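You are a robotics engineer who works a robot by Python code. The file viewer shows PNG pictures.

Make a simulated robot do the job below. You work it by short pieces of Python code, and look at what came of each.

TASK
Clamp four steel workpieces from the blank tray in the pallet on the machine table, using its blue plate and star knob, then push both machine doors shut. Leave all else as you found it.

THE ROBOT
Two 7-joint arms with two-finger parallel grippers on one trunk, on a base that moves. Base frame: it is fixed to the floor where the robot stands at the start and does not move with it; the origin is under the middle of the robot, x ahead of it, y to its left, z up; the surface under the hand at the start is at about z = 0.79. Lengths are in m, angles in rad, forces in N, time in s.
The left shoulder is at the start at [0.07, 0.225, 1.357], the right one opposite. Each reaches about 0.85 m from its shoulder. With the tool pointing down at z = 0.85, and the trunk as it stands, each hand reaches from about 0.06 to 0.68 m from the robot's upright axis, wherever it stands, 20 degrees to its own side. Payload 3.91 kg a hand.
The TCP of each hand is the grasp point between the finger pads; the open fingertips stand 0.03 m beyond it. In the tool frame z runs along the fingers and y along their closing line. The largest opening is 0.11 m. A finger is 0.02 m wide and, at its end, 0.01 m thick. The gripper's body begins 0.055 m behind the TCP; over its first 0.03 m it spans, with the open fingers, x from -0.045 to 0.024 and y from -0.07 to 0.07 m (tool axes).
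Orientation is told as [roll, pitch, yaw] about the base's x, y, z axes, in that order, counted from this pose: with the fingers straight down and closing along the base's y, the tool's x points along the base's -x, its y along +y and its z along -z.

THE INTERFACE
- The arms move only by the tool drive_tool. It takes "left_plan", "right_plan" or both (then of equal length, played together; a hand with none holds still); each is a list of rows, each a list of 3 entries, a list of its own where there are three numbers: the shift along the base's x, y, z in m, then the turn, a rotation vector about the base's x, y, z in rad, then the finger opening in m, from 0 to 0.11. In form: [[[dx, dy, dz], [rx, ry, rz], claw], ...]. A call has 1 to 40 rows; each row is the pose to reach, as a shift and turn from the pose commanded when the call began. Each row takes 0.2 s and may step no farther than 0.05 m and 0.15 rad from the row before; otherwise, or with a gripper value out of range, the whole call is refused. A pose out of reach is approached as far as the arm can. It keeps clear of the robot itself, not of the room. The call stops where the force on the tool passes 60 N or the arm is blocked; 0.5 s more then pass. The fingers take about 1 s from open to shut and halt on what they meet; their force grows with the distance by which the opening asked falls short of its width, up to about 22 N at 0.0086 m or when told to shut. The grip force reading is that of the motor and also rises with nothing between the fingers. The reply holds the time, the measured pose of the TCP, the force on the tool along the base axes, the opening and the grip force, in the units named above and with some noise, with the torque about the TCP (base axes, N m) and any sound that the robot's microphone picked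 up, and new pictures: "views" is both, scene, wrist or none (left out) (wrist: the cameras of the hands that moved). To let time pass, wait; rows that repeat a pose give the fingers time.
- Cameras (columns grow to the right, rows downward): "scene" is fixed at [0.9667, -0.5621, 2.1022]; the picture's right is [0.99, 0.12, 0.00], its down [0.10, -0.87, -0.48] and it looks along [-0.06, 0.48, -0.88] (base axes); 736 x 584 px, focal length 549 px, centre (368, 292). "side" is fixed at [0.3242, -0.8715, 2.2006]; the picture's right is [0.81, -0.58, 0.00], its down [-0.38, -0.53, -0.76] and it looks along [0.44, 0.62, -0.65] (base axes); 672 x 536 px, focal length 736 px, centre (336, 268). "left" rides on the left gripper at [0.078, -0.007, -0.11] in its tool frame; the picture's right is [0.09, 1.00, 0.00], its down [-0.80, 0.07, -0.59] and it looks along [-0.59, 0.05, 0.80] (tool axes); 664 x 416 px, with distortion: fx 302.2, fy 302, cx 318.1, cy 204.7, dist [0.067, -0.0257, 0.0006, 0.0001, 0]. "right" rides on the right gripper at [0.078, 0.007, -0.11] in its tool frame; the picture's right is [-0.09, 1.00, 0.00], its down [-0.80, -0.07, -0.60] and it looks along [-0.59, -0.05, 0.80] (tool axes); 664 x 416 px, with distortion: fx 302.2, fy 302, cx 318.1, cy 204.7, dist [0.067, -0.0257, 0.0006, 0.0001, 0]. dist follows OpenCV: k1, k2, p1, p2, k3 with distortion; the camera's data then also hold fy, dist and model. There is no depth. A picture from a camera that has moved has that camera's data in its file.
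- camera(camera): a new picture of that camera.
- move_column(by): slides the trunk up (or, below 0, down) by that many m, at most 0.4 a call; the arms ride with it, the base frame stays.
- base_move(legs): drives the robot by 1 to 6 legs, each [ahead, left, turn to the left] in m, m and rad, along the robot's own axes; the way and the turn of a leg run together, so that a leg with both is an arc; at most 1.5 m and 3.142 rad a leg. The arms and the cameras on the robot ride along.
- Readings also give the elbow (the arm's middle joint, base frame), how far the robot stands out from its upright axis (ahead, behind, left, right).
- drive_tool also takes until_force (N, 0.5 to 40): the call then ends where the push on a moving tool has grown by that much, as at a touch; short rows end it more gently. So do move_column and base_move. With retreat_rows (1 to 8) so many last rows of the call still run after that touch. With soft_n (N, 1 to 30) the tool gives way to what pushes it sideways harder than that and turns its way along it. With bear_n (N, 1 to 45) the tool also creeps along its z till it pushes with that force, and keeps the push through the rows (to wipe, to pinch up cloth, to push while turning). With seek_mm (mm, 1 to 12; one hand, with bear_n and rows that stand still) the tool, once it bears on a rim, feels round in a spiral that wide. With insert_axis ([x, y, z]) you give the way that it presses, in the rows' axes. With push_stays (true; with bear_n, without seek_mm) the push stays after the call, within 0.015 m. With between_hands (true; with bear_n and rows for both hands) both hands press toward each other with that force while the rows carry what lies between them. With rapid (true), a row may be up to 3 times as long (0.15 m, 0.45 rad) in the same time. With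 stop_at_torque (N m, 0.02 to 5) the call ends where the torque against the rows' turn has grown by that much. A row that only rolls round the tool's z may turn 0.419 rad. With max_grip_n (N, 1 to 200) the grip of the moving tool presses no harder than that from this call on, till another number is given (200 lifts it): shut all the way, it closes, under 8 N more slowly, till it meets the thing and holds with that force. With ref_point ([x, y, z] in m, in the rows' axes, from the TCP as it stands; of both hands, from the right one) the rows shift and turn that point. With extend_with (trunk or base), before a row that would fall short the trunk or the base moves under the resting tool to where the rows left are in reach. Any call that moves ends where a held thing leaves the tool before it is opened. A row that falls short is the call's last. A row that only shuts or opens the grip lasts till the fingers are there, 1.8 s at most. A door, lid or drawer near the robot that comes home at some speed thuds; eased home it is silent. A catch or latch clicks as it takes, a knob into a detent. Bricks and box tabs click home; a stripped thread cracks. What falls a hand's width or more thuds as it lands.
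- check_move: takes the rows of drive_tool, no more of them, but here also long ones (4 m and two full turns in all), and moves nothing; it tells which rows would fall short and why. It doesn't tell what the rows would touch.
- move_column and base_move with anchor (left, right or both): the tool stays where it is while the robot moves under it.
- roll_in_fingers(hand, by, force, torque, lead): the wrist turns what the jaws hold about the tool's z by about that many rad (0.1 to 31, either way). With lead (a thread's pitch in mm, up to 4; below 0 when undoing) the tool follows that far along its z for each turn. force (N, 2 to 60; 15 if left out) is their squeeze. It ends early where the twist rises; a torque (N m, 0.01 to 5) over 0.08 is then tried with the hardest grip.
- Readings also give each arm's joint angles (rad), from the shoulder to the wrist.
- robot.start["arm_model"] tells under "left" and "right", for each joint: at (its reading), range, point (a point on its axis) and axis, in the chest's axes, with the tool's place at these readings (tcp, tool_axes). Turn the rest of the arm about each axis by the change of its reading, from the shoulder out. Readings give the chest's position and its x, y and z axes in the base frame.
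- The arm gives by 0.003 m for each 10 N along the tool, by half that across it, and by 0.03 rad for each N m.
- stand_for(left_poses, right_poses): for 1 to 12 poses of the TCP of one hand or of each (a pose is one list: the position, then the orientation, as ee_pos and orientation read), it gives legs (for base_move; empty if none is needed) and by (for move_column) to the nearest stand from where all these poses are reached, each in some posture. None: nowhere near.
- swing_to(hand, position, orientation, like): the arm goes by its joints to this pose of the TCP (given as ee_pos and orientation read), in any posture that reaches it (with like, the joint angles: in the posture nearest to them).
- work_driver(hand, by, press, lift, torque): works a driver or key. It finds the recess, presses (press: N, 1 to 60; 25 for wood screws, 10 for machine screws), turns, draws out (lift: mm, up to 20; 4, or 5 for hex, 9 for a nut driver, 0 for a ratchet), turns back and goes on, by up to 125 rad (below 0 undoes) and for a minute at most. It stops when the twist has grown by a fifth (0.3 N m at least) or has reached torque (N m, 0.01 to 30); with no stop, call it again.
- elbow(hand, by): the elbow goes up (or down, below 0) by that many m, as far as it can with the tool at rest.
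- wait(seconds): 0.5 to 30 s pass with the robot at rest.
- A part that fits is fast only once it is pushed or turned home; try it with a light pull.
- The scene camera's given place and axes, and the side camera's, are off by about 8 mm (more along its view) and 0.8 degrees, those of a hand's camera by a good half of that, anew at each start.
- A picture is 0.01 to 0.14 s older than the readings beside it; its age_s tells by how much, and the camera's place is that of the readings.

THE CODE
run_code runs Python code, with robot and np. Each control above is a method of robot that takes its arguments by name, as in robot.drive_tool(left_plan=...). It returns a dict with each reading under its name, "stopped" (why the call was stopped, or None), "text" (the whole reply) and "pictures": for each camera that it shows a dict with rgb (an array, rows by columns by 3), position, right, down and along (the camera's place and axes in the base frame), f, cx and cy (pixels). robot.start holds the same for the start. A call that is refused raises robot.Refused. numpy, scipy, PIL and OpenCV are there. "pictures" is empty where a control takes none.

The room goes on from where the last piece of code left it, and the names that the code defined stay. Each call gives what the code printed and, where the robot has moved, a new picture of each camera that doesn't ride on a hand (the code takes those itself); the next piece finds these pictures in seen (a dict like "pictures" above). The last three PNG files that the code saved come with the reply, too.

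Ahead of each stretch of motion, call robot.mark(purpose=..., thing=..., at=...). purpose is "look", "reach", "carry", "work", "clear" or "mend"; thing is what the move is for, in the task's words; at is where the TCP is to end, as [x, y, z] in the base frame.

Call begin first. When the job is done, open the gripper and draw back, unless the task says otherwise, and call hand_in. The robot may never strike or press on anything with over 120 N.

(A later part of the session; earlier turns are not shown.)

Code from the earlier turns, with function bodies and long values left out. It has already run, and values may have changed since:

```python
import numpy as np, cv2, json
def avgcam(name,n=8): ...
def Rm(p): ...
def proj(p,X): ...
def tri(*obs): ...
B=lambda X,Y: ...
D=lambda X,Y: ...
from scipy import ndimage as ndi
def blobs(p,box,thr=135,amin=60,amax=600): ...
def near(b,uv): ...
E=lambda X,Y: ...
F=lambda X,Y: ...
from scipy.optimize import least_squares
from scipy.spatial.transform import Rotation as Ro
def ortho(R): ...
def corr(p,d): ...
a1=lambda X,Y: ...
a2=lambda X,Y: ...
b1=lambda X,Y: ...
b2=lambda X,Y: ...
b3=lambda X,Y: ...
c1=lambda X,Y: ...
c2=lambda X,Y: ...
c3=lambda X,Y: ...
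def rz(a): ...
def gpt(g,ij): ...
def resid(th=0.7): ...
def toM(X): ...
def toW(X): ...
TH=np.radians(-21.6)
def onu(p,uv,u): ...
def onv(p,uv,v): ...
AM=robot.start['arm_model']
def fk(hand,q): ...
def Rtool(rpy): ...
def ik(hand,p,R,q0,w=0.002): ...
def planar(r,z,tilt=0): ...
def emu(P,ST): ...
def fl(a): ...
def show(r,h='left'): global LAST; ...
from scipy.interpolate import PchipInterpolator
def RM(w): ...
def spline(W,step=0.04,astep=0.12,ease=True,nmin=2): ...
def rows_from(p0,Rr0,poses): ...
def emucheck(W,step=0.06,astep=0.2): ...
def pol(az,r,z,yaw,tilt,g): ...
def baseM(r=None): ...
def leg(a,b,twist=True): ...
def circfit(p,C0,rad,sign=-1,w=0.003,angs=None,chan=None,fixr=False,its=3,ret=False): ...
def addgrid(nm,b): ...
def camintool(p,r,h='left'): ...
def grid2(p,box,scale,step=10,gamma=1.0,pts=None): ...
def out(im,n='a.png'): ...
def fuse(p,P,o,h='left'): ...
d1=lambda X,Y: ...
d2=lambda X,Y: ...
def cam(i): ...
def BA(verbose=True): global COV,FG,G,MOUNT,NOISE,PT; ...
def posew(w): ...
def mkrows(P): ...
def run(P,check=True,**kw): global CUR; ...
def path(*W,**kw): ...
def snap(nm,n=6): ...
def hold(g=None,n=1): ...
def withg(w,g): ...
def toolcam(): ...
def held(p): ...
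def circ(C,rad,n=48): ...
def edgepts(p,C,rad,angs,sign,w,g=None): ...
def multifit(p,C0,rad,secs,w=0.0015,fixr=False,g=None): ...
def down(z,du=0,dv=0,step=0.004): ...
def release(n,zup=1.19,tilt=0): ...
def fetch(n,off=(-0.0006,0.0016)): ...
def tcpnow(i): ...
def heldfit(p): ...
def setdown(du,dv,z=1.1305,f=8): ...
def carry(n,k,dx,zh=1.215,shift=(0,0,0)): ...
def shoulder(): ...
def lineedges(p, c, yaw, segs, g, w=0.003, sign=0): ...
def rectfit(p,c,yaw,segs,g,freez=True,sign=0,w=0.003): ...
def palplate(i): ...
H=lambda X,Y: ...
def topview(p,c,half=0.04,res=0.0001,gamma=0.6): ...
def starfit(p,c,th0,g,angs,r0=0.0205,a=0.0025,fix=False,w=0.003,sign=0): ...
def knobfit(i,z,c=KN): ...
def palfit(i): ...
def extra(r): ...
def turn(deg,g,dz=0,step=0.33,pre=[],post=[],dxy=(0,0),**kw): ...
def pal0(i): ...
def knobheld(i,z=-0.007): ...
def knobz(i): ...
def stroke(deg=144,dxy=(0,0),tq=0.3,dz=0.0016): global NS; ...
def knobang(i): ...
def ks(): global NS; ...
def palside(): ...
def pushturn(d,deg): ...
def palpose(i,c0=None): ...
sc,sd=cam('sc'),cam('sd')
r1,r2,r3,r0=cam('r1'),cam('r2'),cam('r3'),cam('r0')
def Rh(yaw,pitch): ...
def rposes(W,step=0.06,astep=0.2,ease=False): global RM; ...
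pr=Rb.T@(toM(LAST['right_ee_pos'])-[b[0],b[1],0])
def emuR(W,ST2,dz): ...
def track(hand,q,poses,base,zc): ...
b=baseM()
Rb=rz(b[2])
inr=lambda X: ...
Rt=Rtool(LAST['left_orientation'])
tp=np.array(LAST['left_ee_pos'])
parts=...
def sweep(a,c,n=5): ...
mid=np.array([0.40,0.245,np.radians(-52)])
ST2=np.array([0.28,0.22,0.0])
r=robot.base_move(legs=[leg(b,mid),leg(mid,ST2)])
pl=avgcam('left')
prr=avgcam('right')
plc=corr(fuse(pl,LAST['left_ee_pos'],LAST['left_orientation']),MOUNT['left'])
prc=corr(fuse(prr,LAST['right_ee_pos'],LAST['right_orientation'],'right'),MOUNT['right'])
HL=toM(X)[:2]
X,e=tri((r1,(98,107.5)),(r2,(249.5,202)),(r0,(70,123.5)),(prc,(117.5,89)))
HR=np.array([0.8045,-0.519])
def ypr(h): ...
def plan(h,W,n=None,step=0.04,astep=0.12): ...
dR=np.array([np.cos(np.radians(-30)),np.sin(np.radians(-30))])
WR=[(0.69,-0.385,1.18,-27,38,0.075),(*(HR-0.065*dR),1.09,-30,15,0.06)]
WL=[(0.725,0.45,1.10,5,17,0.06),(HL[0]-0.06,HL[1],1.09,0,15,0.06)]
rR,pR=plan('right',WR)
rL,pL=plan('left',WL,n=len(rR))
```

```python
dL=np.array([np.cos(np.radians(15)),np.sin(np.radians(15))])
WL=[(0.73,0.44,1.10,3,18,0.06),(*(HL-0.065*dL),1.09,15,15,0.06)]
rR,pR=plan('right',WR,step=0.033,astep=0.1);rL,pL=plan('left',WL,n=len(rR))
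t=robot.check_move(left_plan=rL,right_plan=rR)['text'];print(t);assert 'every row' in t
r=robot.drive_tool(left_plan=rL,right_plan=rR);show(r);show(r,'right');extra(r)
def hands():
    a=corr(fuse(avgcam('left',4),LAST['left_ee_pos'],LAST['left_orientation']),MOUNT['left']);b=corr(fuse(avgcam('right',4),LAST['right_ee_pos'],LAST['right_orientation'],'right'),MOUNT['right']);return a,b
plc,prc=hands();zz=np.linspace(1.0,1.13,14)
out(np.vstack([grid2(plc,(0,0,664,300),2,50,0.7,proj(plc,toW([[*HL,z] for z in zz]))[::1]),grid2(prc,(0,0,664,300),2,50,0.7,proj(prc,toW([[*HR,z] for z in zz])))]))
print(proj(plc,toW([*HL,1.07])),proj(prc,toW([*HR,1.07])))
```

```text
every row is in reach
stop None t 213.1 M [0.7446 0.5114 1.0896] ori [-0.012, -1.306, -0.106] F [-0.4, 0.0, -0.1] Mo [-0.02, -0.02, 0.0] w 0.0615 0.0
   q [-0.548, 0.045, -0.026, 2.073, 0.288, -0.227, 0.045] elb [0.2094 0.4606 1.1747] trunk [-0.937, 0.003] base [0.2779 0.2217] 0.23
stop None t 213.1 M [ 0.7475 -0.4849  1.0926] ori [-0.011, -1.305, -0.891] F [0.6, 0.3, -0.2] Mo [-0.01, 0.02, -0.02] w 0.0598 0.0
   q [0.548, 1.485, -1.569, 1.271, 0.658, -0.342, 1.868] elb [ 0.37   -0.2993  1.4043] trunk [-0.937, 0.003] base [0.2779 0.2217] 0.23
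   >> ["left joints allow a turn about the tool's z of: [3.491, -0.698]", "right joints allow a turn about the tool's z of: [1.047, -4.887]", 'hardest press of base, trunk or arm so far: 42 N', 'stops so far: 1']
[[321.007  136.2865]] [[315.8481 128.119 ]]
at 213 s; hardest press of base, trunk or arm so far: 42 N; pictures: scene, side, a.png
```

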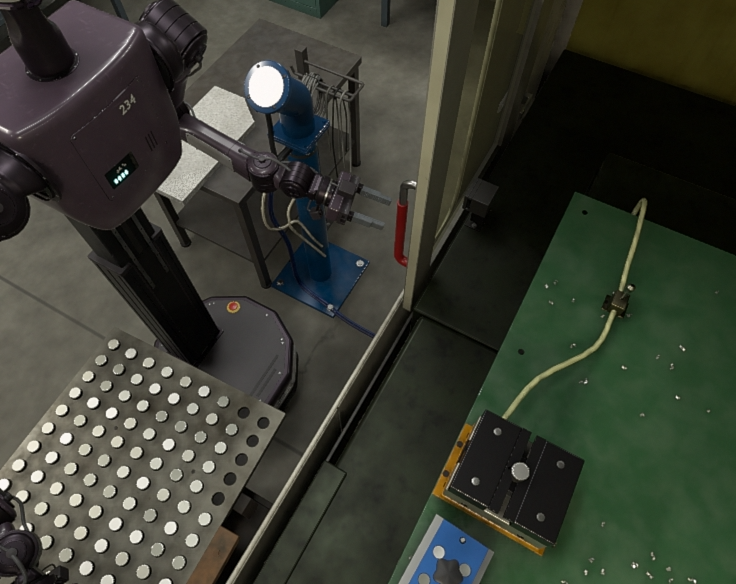

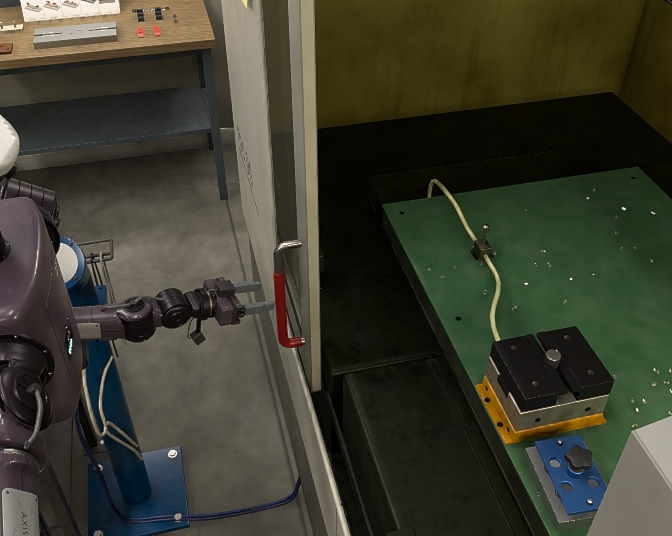

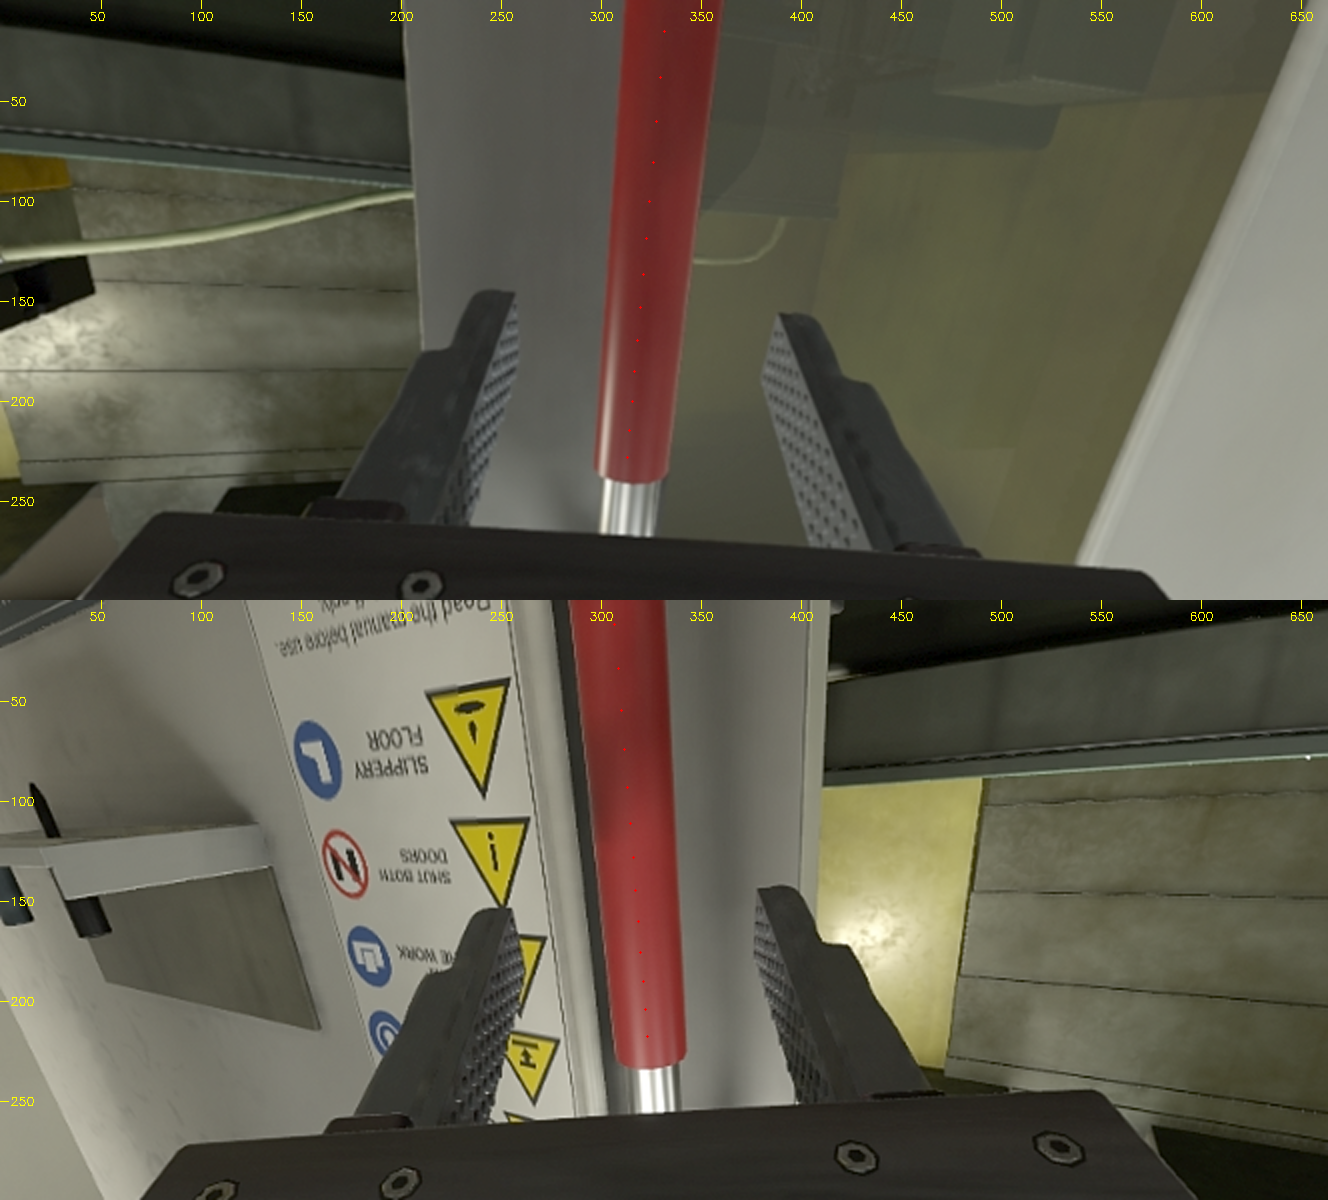

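```python
for u_ in(0.832,0.84,0.85): print(u_,onu(plc,(600,105),u_),onu(plc,(560,225),u_),onu(prc,(287,100),u_))
def at(H_,v,yaw,g,back=0.008): 
    d=np.array([np.cos(np.radians(yaw)),np.sin(np.radians(yaw))]);return (*(np.array([H_[0],v])-back*d),1.08,yaw,15,g)
HL[1]=0.5288
rR,pR=plan('right',[at(HR,HR[1],-30,0.046)],step=0.025);rL,pL=plan('left',[at(HL,HL[1],15,0.046)],n=len(rR),step=0.025)
rR.append(rR[-1][:2]+[0.026]);rL.append(rL[-1][:2]+[0.026])
t=robot.check_move(left_plan=rL,right_plan=rR)['text'];print(t);assert 'every row' in t
r=robot.drive_tool(left_plan=rL,right_plan=rR);show(r);show(r,'right');extra(r)
plc,prc=hands();out(np.vstack([grid2(plc,(0,0,664,300),2,50,0.7),grid2(prc,(0,0,664,300),2,50,0.7)]))
```

```text
0.832 [0.832  0.7779 1.0407] [0.832  0.7905 1.1527] [ 0.832  -0.5588  1.0543]
0.84 [0.84   0.7901 1.0407] [0.84   0.8032 1.1571] [ 0.84   -0.5647  1.0547]
0.85 [0.85   0.8052 1.0406] [0.85   0.819  1.1627] [ 0.85   -0.5721  1.0552]
every row is in reach
stop None t 215.3 M [0.7957 0.5276 1.0797] ori [0.015, -1.312, -0.129] F [0.5, 0.6, -1.2] Mo [-0.02, 0.0, 0.04] w 0.0262 0.0
   q [-0.367, 0.061, 0.002, 1.918, 0.265, -0.253, 0.061] elb [0.2576 0.4649 1.1552] trunk [-0.937, 0.003] base [0.2779 0.2217] 0.23
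stop None t 215.3 M [ 0.7977 -0.5149  1.0785] ori [0.003, -1.312, -0.898] F [1.7, 1.9, 0.7] Mo [0.01, 0.0, 0.01] w 0.0266 0.9
   q [0.602, 1.293, -1.508, 0.948, 0.552, -0.206, 1.904] elb [ 0.4076 -0.2881  1.3573] trunk [-0.937, 0.003] base [0.2779 0.2217] 0.23
   >> ["left joints allow a turn about the tool's z of: [3.665, -0.873]", "right joints allow a turn about the tool's z of: [1.222, -5.236]", 'hardest press of base, trunk or arm so far: 42 N', 'stops so far: 1']
at 215 s; hardest press of base, trunk or arm so far: 42 N; pictures: scene, side, a.png
```

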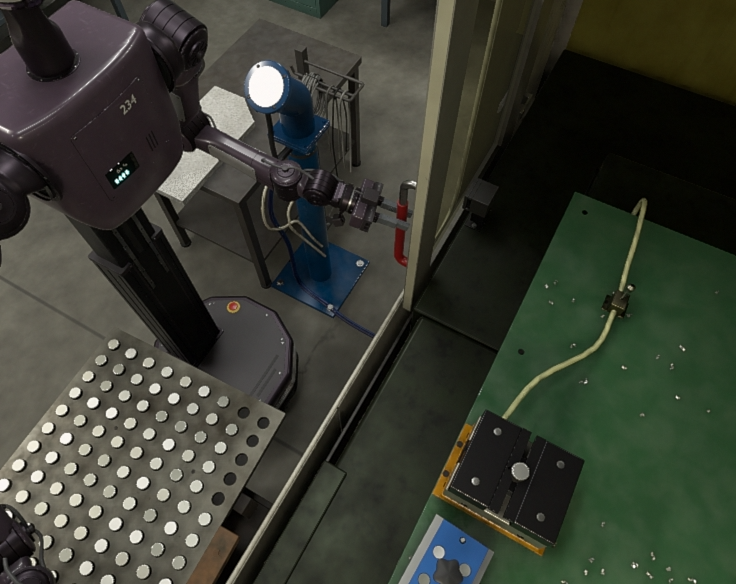

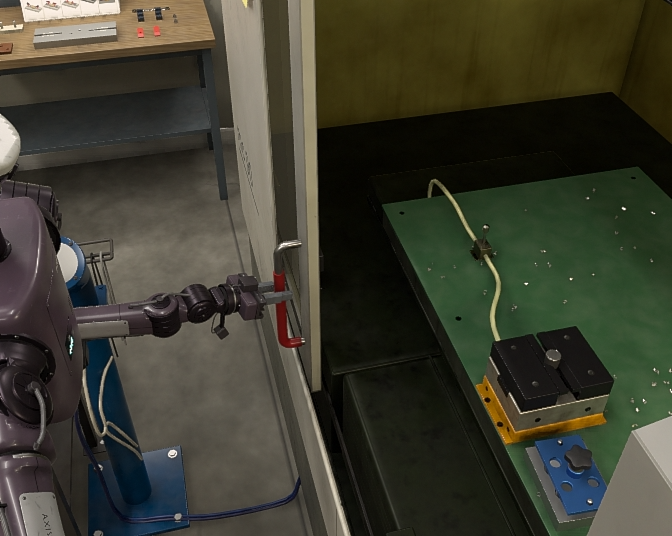

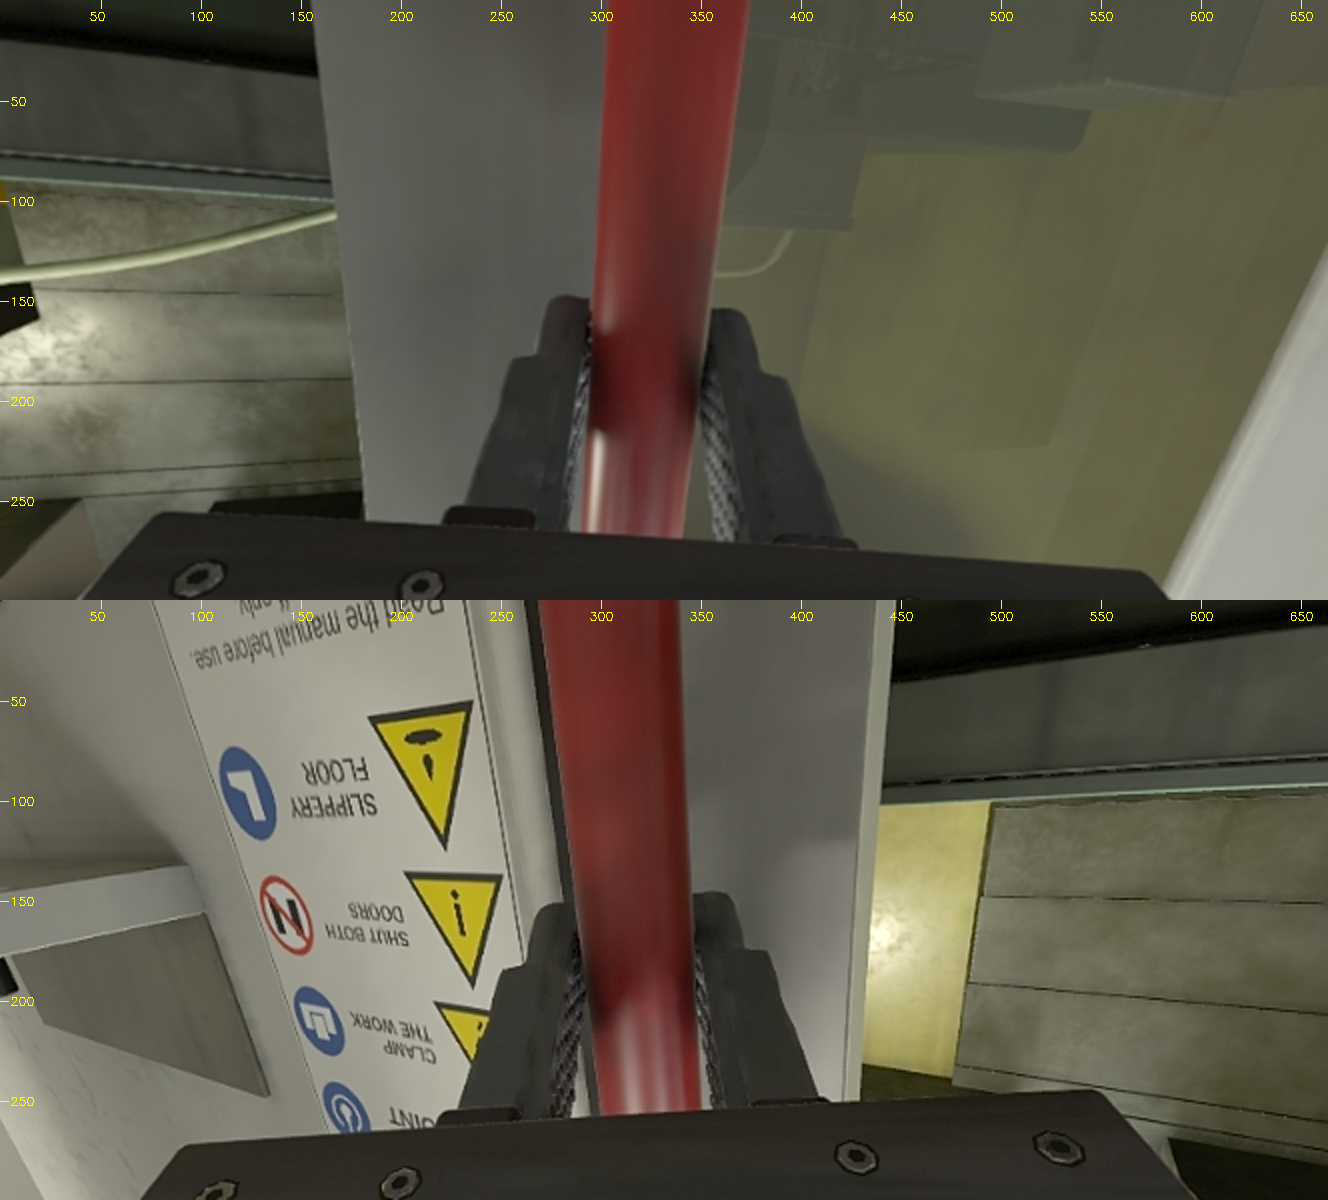

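```python
robot.mark(purpose='work',thing='both machine doors, pushed shut',at=fl(toW([0.797,0.185,1.08])))
def slide(H_,v0,v1,y0,y1,k=6): return [at(H_,v0+(v1-v0)*i/k,y0+(y1-y0)*i/k,0.026) for i in range(1,k+1)]
rR,pR=plan('right',slide(HR,HR[1],0.0,-30,24),step=0.022);rL,pL=plan('left',slide(HL,HL[1],0.24,15,-24),n=len(rR),step=0.013)
t=robot.check_move(left_plan=rL,right_plan=rR)['text'];print(len(rR),t);assert 'every row' in t
for h,ps in(('left',pL),('right',pR)):
    o=track(h,LAST[h+'_joint angles'],[(a,b_) for a,b_,g in ps],baseM(),1.443)
    el=np.array([x[2] for x in o]);print(h,el.min(0),el.max(0));assert el[:,0].max()<0.65 and el[:,1].max()<0.53 and el[:,2].min()>1.0
r=robot.drive_tool(left_plan=rL,right_plan=rR);show(r);show(r,'right');extra(r)
plc,prc=hands();out(np.vstack([grid2(plc,(0,0,664,300),2,50,0.7),grid2(prc,(0,0,664,300),2,50,0.7)]))
```

```text
26 every row is in reach
left [0.2561 0.4547 1.1468] [0.2961 0.4654 1.1568]
right [ 0.3866 -0.2943  1.3403] [ 0.4295 -0.2719  1.3873]
stop None t 220.9 M [0.7968 0.2507 1.0794] ori [0.007, -1.311, -0.78] F [5.8, 12.9, 1.2] Mo [-0.1, 0.04, 0.14] w 0.0288 6.5
   q [-0.25, 0.059, -0.382, 1.834, -0.007, -0.271, -0.042] elb [0.2883 0.4562 1.1469] trunk [-0.937, 0.003] base [0.2779 0.2217] 0.23
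stop None t 220.9 M [ 0.7962 -0.0114  1.0788] ori [-0.01, -1.309, 0.028] F [-4.4, -11.8, -1.4] Mo [0.1, -0.01, -0.13] w 0.0283 5.5
   q [0.651, 1.201, -1.613, 1.852, 0.639, -0.152, 1.077] elb [ 0.4258 -0.2739  1.34  ] trunk [-0.937, 0.003] base [0.2779 0.2217] 0.23
   >> ["left joints allow a turn about the tool's z of: [4.363, -0.698]", "right joints allow a turn about the tool's z of: [1.92, -4.189]", 'hardest press of base, trunk or arm so far: 42 N', 'stops so far: 1']
at 221 s; hardest press of base, trunk or arm so far: 42 N; pictures: scene, side, a.png
```

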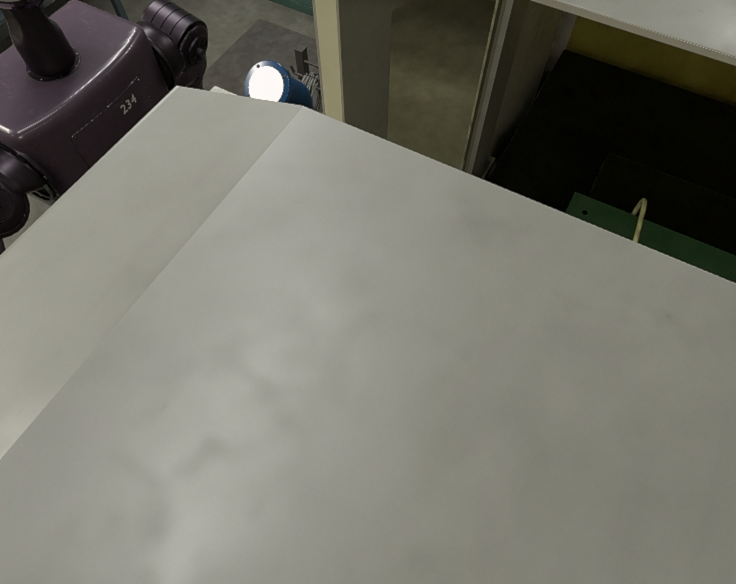

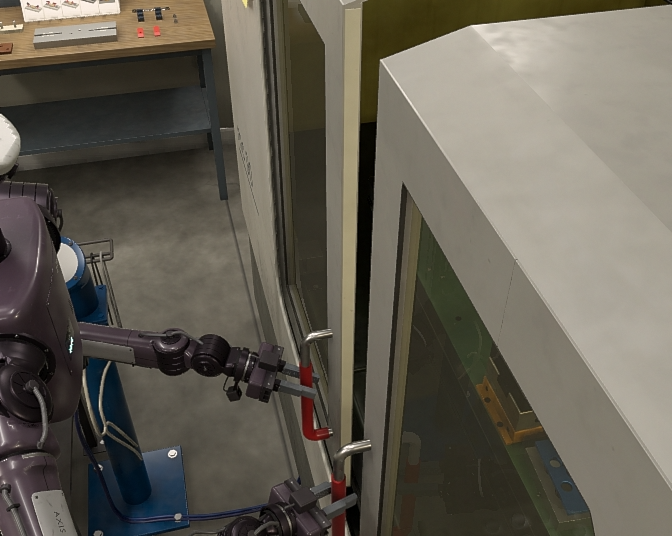

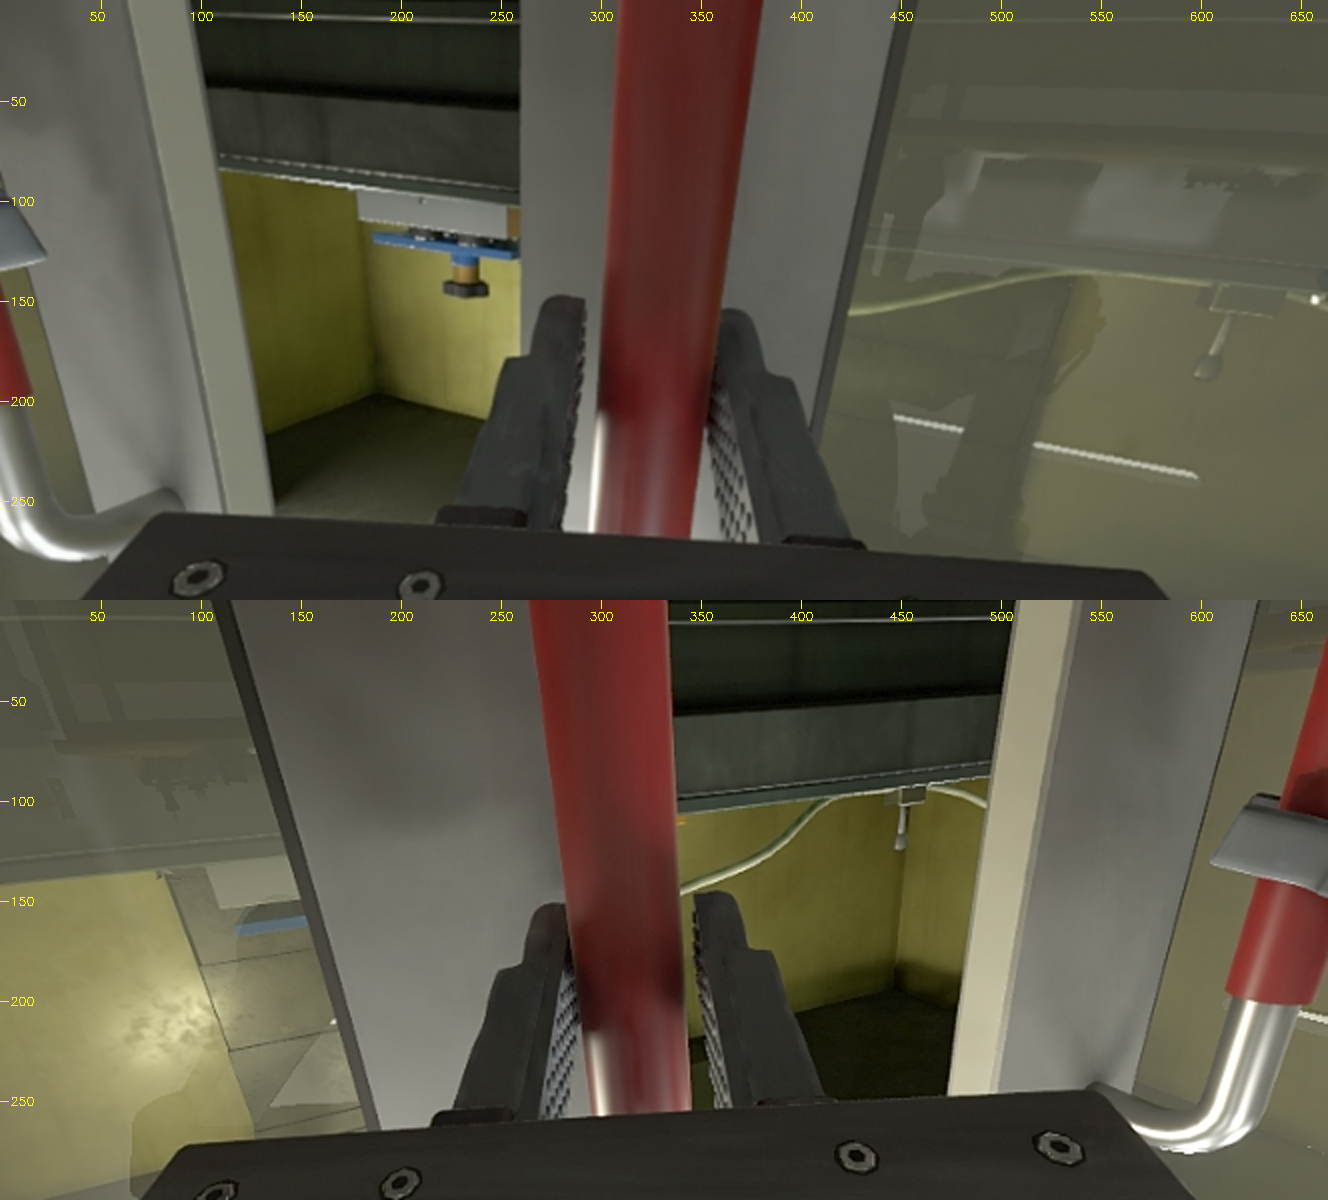

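```python
def lin(dv,dyaw,n,g=0.026): return [[fl(toW([0,dv*i/n,0])),[0,0,float(np.radians(dyaw)*i/n)],g] for i in range(1,n+1)]
rL,rR=lin(-0.062,-4,16),lin(0.108,4,16)
print(robot.check_move(left_plan=rL,right_plan=rR)['text'])
r=robot.drive_tool(left_plan=rL,right_plan=rR,until_force=14);show(r);show(r,'right');extra(r)
plc,prc=hands();out(np.vstack([grid2(plc,(0,0,664,300),2,50,0.7),grid2(prc,(0,0,664,300),2,50,0.7)]))
```

```text
every row is in reach
stop stopped in row 15 (right hand): the force on the tool changed by as much as was asked; the commanded pose now lies on the row's line, as far along as the tool got t 225.5 M [0.7956 0.1924 1.0805] ori [0.003, -1.306, -0.853] F [-3.4, -7.4, -0.2] Mo [0.0, -0.01, -0.01] w 0.0271 3.0
   q [-0.199, 0.003, -0.466, 1.77, 0.005, -0.279, -0.089] elb [0.3038 0.4399 1.1449] trunk [-0.936, 0.004] base [0.2779 0.2215] 0.11
stop stopped in row 15 (right hand): the force on the tool changed by as much as was asked; the commanded pose now lies on the row's line, as far along as the tool got t 225.5 M [0.7979 0.0791 1.0799] ori [0.001, -1.305, 0.087] F [0.7, -3.9, 0.6] Mo [0.0, -0.03, -0.05] w 0.0268 1.8
   q [0.675, 1.026, -1.616, 1.876, 0.607, -0.271, 0.967] elb [ 0.4571 -0.2481  1.3074] trunk [-0.936, 0.004] base [0.2779 0.2215] 0.11
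   >> ["left joints allow a turn about the tool's z of: [4.363, -0.524]", "right joints allow a turn about the tool's z of: [2.094, -4.189]", 'heard: click', 'hardest press of base, trunk or arm so far: 42 N', 'stops so far: 1', "stopped in row 15 (right hand): the force on the tool changed by as much as was asked; the commanded pose now lies on the row's line, as far along as the tool got"]
at 226 s; hardest press of base, trunk or arm so far: 42 N; pictures: scene, side, a.png
```

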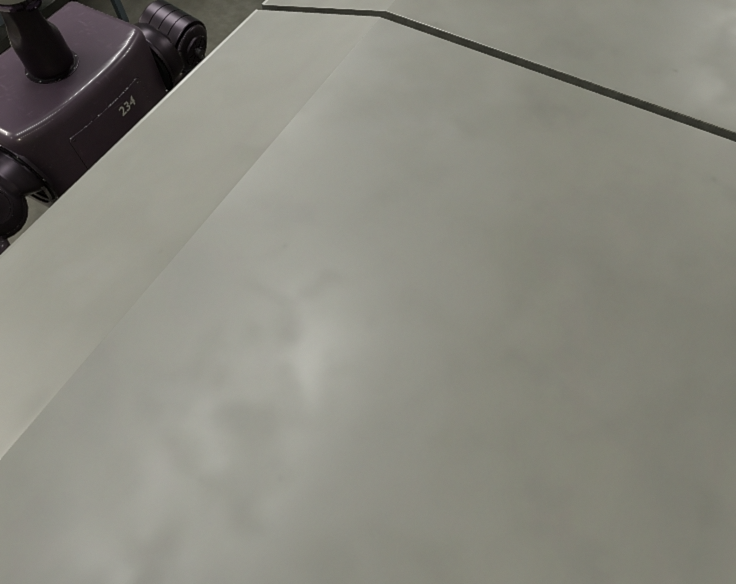

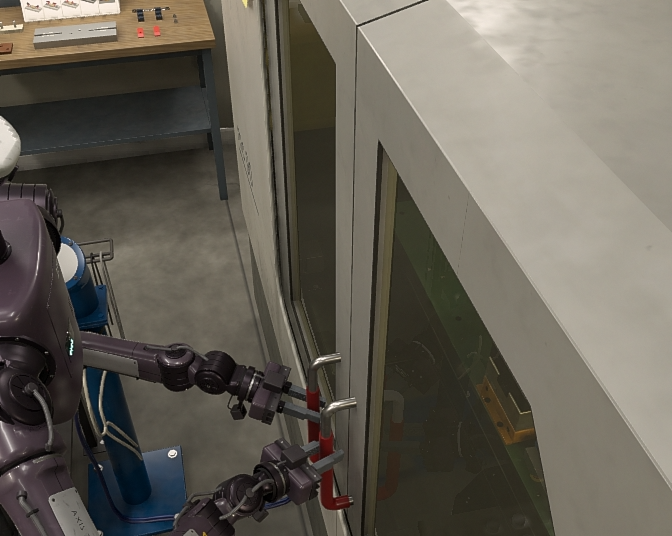

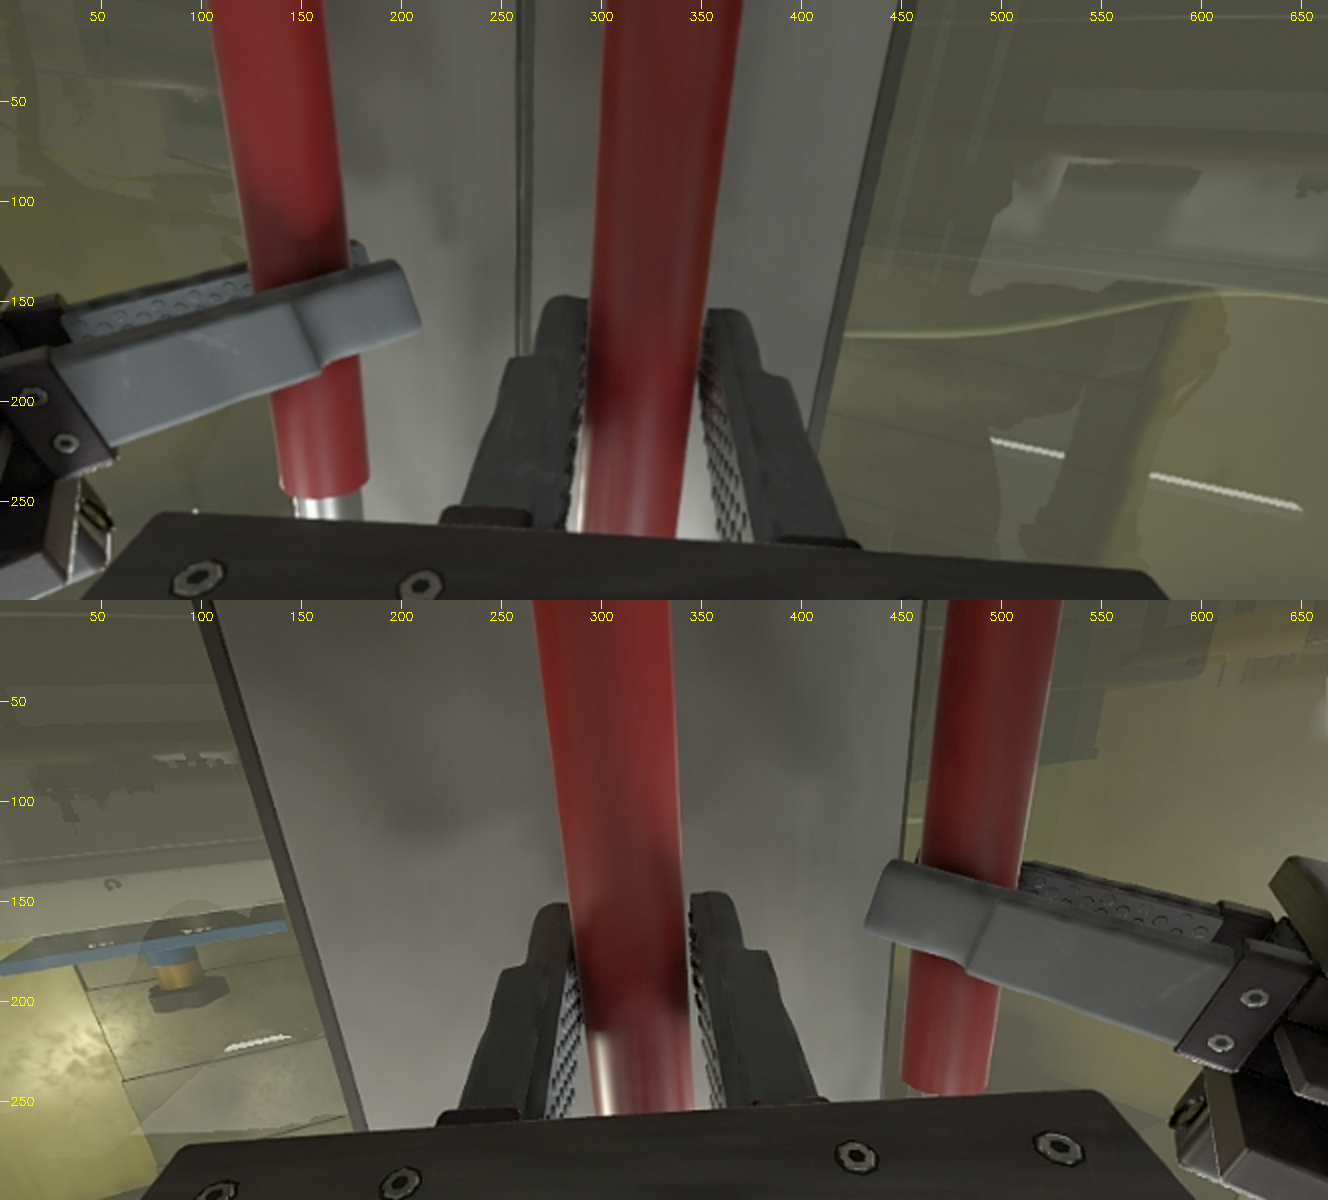

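```python
def gap(p):
    g=p['rgbf'].mean(2);vs=np.arange(0.12,0.152,0.0005);uv=proj(p,toW([[0.857,v,1.04] for v in vs]));return dict(zip((vs*1e3).round(1).tolist(),ndi.map_coordinates(g,[uv[:,1],uv[:,0]],order=1).round().astype(int).tolist()))
print(gap(plc));scA=avgcam('scene')
r=robot.drive_tool(left_plan=lin(-0.028,0,7),until_force=36);show(r);show(r,'right');extra(r)
plc,prc=hands();print(gap(plc));scB=avgcam('scene')
out(np.vstack([grid2(scA,(500,40,620,100),6),grid2(scB,(500,40,620,100),6)]))
```

```text
{120.0: 32, 120.5: 31, 121.0: 32, 121.5: 36, 122.0: 42, 122.5: 49, 123.0: 52, 123.5: 52, 124.0: 52, 124.5: 52, 125.0: 52, 125.5: 52, 126.0: 52, 126.5: 52, 127.0: 52, 127.5: 51, 128.0: 51, 128.5: 51, 129.0: 51, 129.5: 51, 130.0: 51, 130.5: 50, 131.0: 50, 131.5: 50, 132.0: 50, 132.5: 50, 133.0: 50, 133.5: 50, 134.0: 49, 134.5: 49, 135.0: 50, 135.5: 49, 136.0: 49, 136.5: 49, 137.0: 50, 137.5: 50, 138.0: 50, 138.5: 50, 139.0: 50, 139.5: 49, 140.0: 49, 140.5: 49, 141.0: 50, 141.5: 49, 142.0: 50, 142.5: 50, 143.0: 50, 143.5: 51, 144.0: 51, 144.5: 46, 145.0: 37, 145.5: 31, 146.0: 28, 146.5: 27, 147.0: 27, 147.5: 26, 148.0: 26, 148.5: 26, 149.0: 26, 149.5: 26, 150.0: 27, 150.5: 27, 151.0: 27, 151.5: 28}
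stop None t 227.7 M [0.7995 0.1836 1.0787] ori [0.012, -1.308, -0.842] F [9.9, 17.3, 1.5] Mo [-0.04, -0.02, 0.12] w 0.0299 9.6
   q [-0.183, -0.035, -0.499, 1.735, 0.061, -0.274, -0.129] elb [0.3083 0.4278 1.1419] trunk [-0.936, 0.004] base [0.2779 0.2218] 0.23
stop None t 227.7 M [0.7977 0.0789 1.0802] ori [-0.012, -1.306, 0.1] F [0.2, -7.3, -0.2] Mo [0.04, 0.05, -0.06] w 0.0278 4.3
   q [0.672, 1.037, -1.616, 1.874, 0.614, -0.257, 0.97] elb [ 0.4544 -0.2491  1.3062] trunk [-0.936, 0.004] base [0.2779 0.2218] 0.23
   >> ["left joints allow a turn about the tool's z of: [4.538, -0.349]", 'heard: click', 'hardest press of base, trunk or arm so far: 42 N', 'stops so far: 1']
{120.0: 50, 120.5: 51, 121.0: 51, 121.5: 51, 122.0: 51, 122.5: 51, 123.0: 51, 123.5: 51, 124.0: 51, 124.5: 50, 125.0: 50, 125.5: 50, 126.0: 50, 126.5: 50, 127.0: 49, 127.5: 49, 128.0: 49, 128.5: 49, 129.0: 48, 129.5: 48, 130.0: 48, 130.5: 48, 131.0: 48, 131.5: 48, 132.0: 48, 132.5: 48, 133.0: 48, 133.5: 49, 134.0: 49, 134.5: 48, 135.0: 48, 135.5: 48, 136.0: 48, 136.5: 48, 137.0: 48, 137.5: 48, 138.0: 48, 138.5: 48, 139.0: 48, 139.5: 48, 140.0: 48, 140.5: 48, 141.0: 48, 141.5: 48, 142.0: 48, 142.5: 48, 143.0: 49, 143.5: 51, 144.0: 51, 144.5: 46, 145.0: 37, 145.5: 30, 146.0: 26, 146.5: 25, 147.0: 25, 147.5: 24, 148.0: 25, 148.5: 25, 149.0: 26, 149.5: 27, 150.0: 27, 150.5: 28, 151.0: 29, 151.5: 29}
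at 228 s; hardest press of base, trunk or arm so far: 42 N; pictures: scene, side, a.png
```

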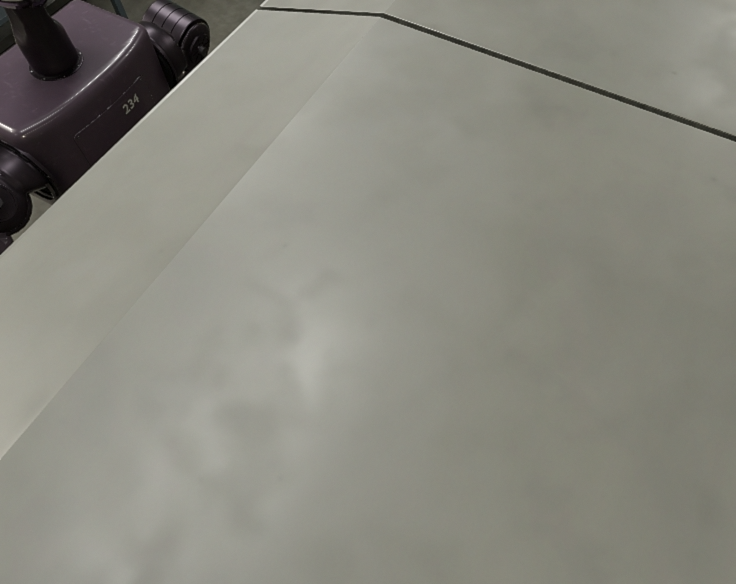

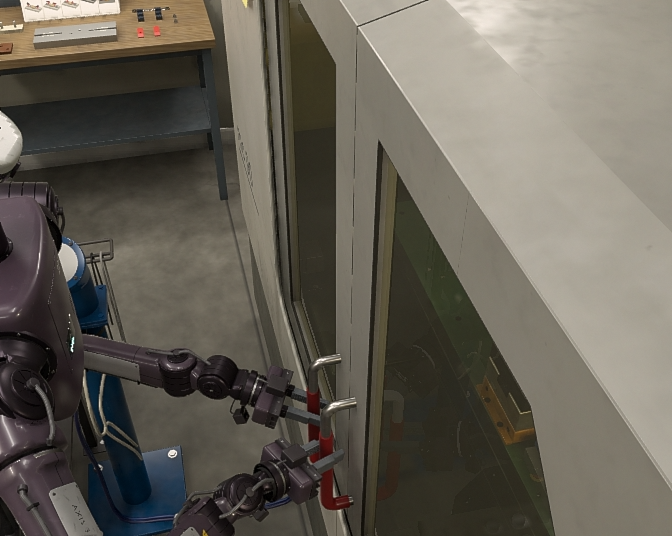

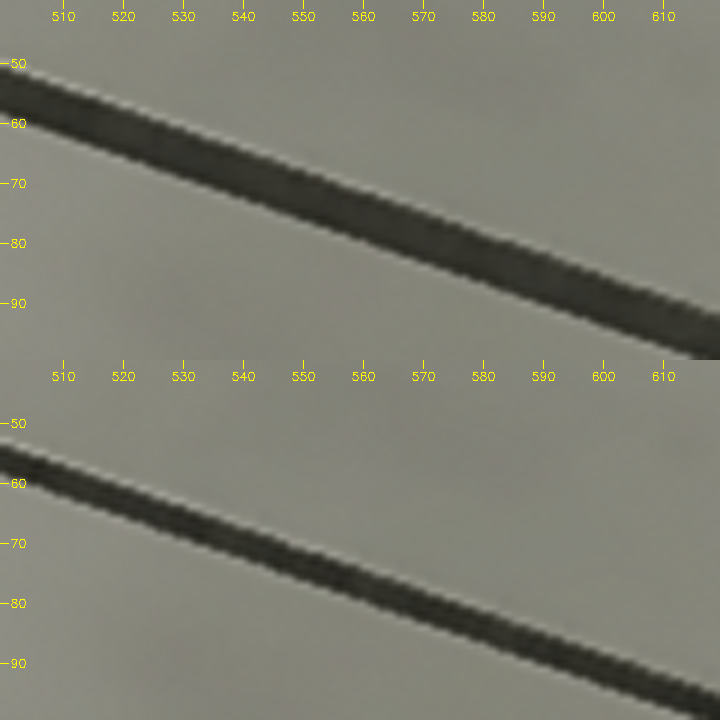

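```python
print(LAST.keys())
print(LAST['text'])
from PIL import Image
s=robot.camera(camera='scene')['pictures']['scene']['rgb']; d=robot.camera(camera='side')['pictures']['side']['rgb']
Image.fromarray(s).resize((1472,1168)).save('a.png'); Image.fromarray(d).resize((1344,1072)).save('b.png')
```

```text
dict_keys(['stopped', 'text', 'time_s', 'left_ee_pos', 'left_orientation', 'left_force', 'left_moment', 'left_width', 'left_grasp_force', 'left_joint angles', 'left_elbow', 'right_ee_pos', 'right_orientation', 'right_force', 'right_moment', 'right_width', 'right_grasp_force', 'right_joint angles', 'right_elbow', "left joints allow a turn about the tool's z of", 'trunk travel left (down, up)', 'robot x, y, heading', 'stands out', 'chest position', 'chest axes', 'heard', 'hardest press of base, trunk or arm so far', 'stops so far', 'pictures'])
time_s: 227.7
left_ee_pos: [0.811, -0.1236, 1.0787]
left_orientation: [0.012, -1.308, -0.842]
left_force: [9.9, 17.3, 1.5]
left_moment: [-0.04, -0.02, 0.12]
left_width: 0.0299
left_grasp_force: 9.6
left_joint angles: [-0.183, -0.035, -0.499, 1.735, 0.061, -0.274, -0.129]
left_elbow: [0.4441, 0.2843, 1.1419]
right_ee_pos: [0.7707, -0.2203, 1.0802]
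right_orientation: [-0.012, -1.306, 0.1]
right_force: [0.2, -7.3, -0.2]
right_moment: [0.04, 0.05, -0.06]
right_width: 0.0278
right_grasp_force: 4.3
right_joint angles: [0.672, 1.037, -1.616, 1.874, 0.614, -0.257, 0.97]
right_elbow: [0.3308, -0.3989, 1.3062]
left joints allow a turn about the tool's z of: [4.538, -0.349]
trunk travel left (down, up): [-0.936, 0.004]
robot x, y, heading: [0.34, 0.1039, -0.373]
stands out: [0.56, 0.265, 0.288, 0.54]
chest position: [0.3463, 0.1046, 1.4404]
chest axes: [[0.9311, -0.3647, -0.0039], [0.3647, 0.9311, -0.0013], [0.0041, -0.0002, 1.0]]
heard: click
hardest press of base, trunk or arm so far: 42 N
stops so far: 1
at 228 s; hardest press of base, trunk or arm so far: 42 N; pictures: a.png, b.png
```

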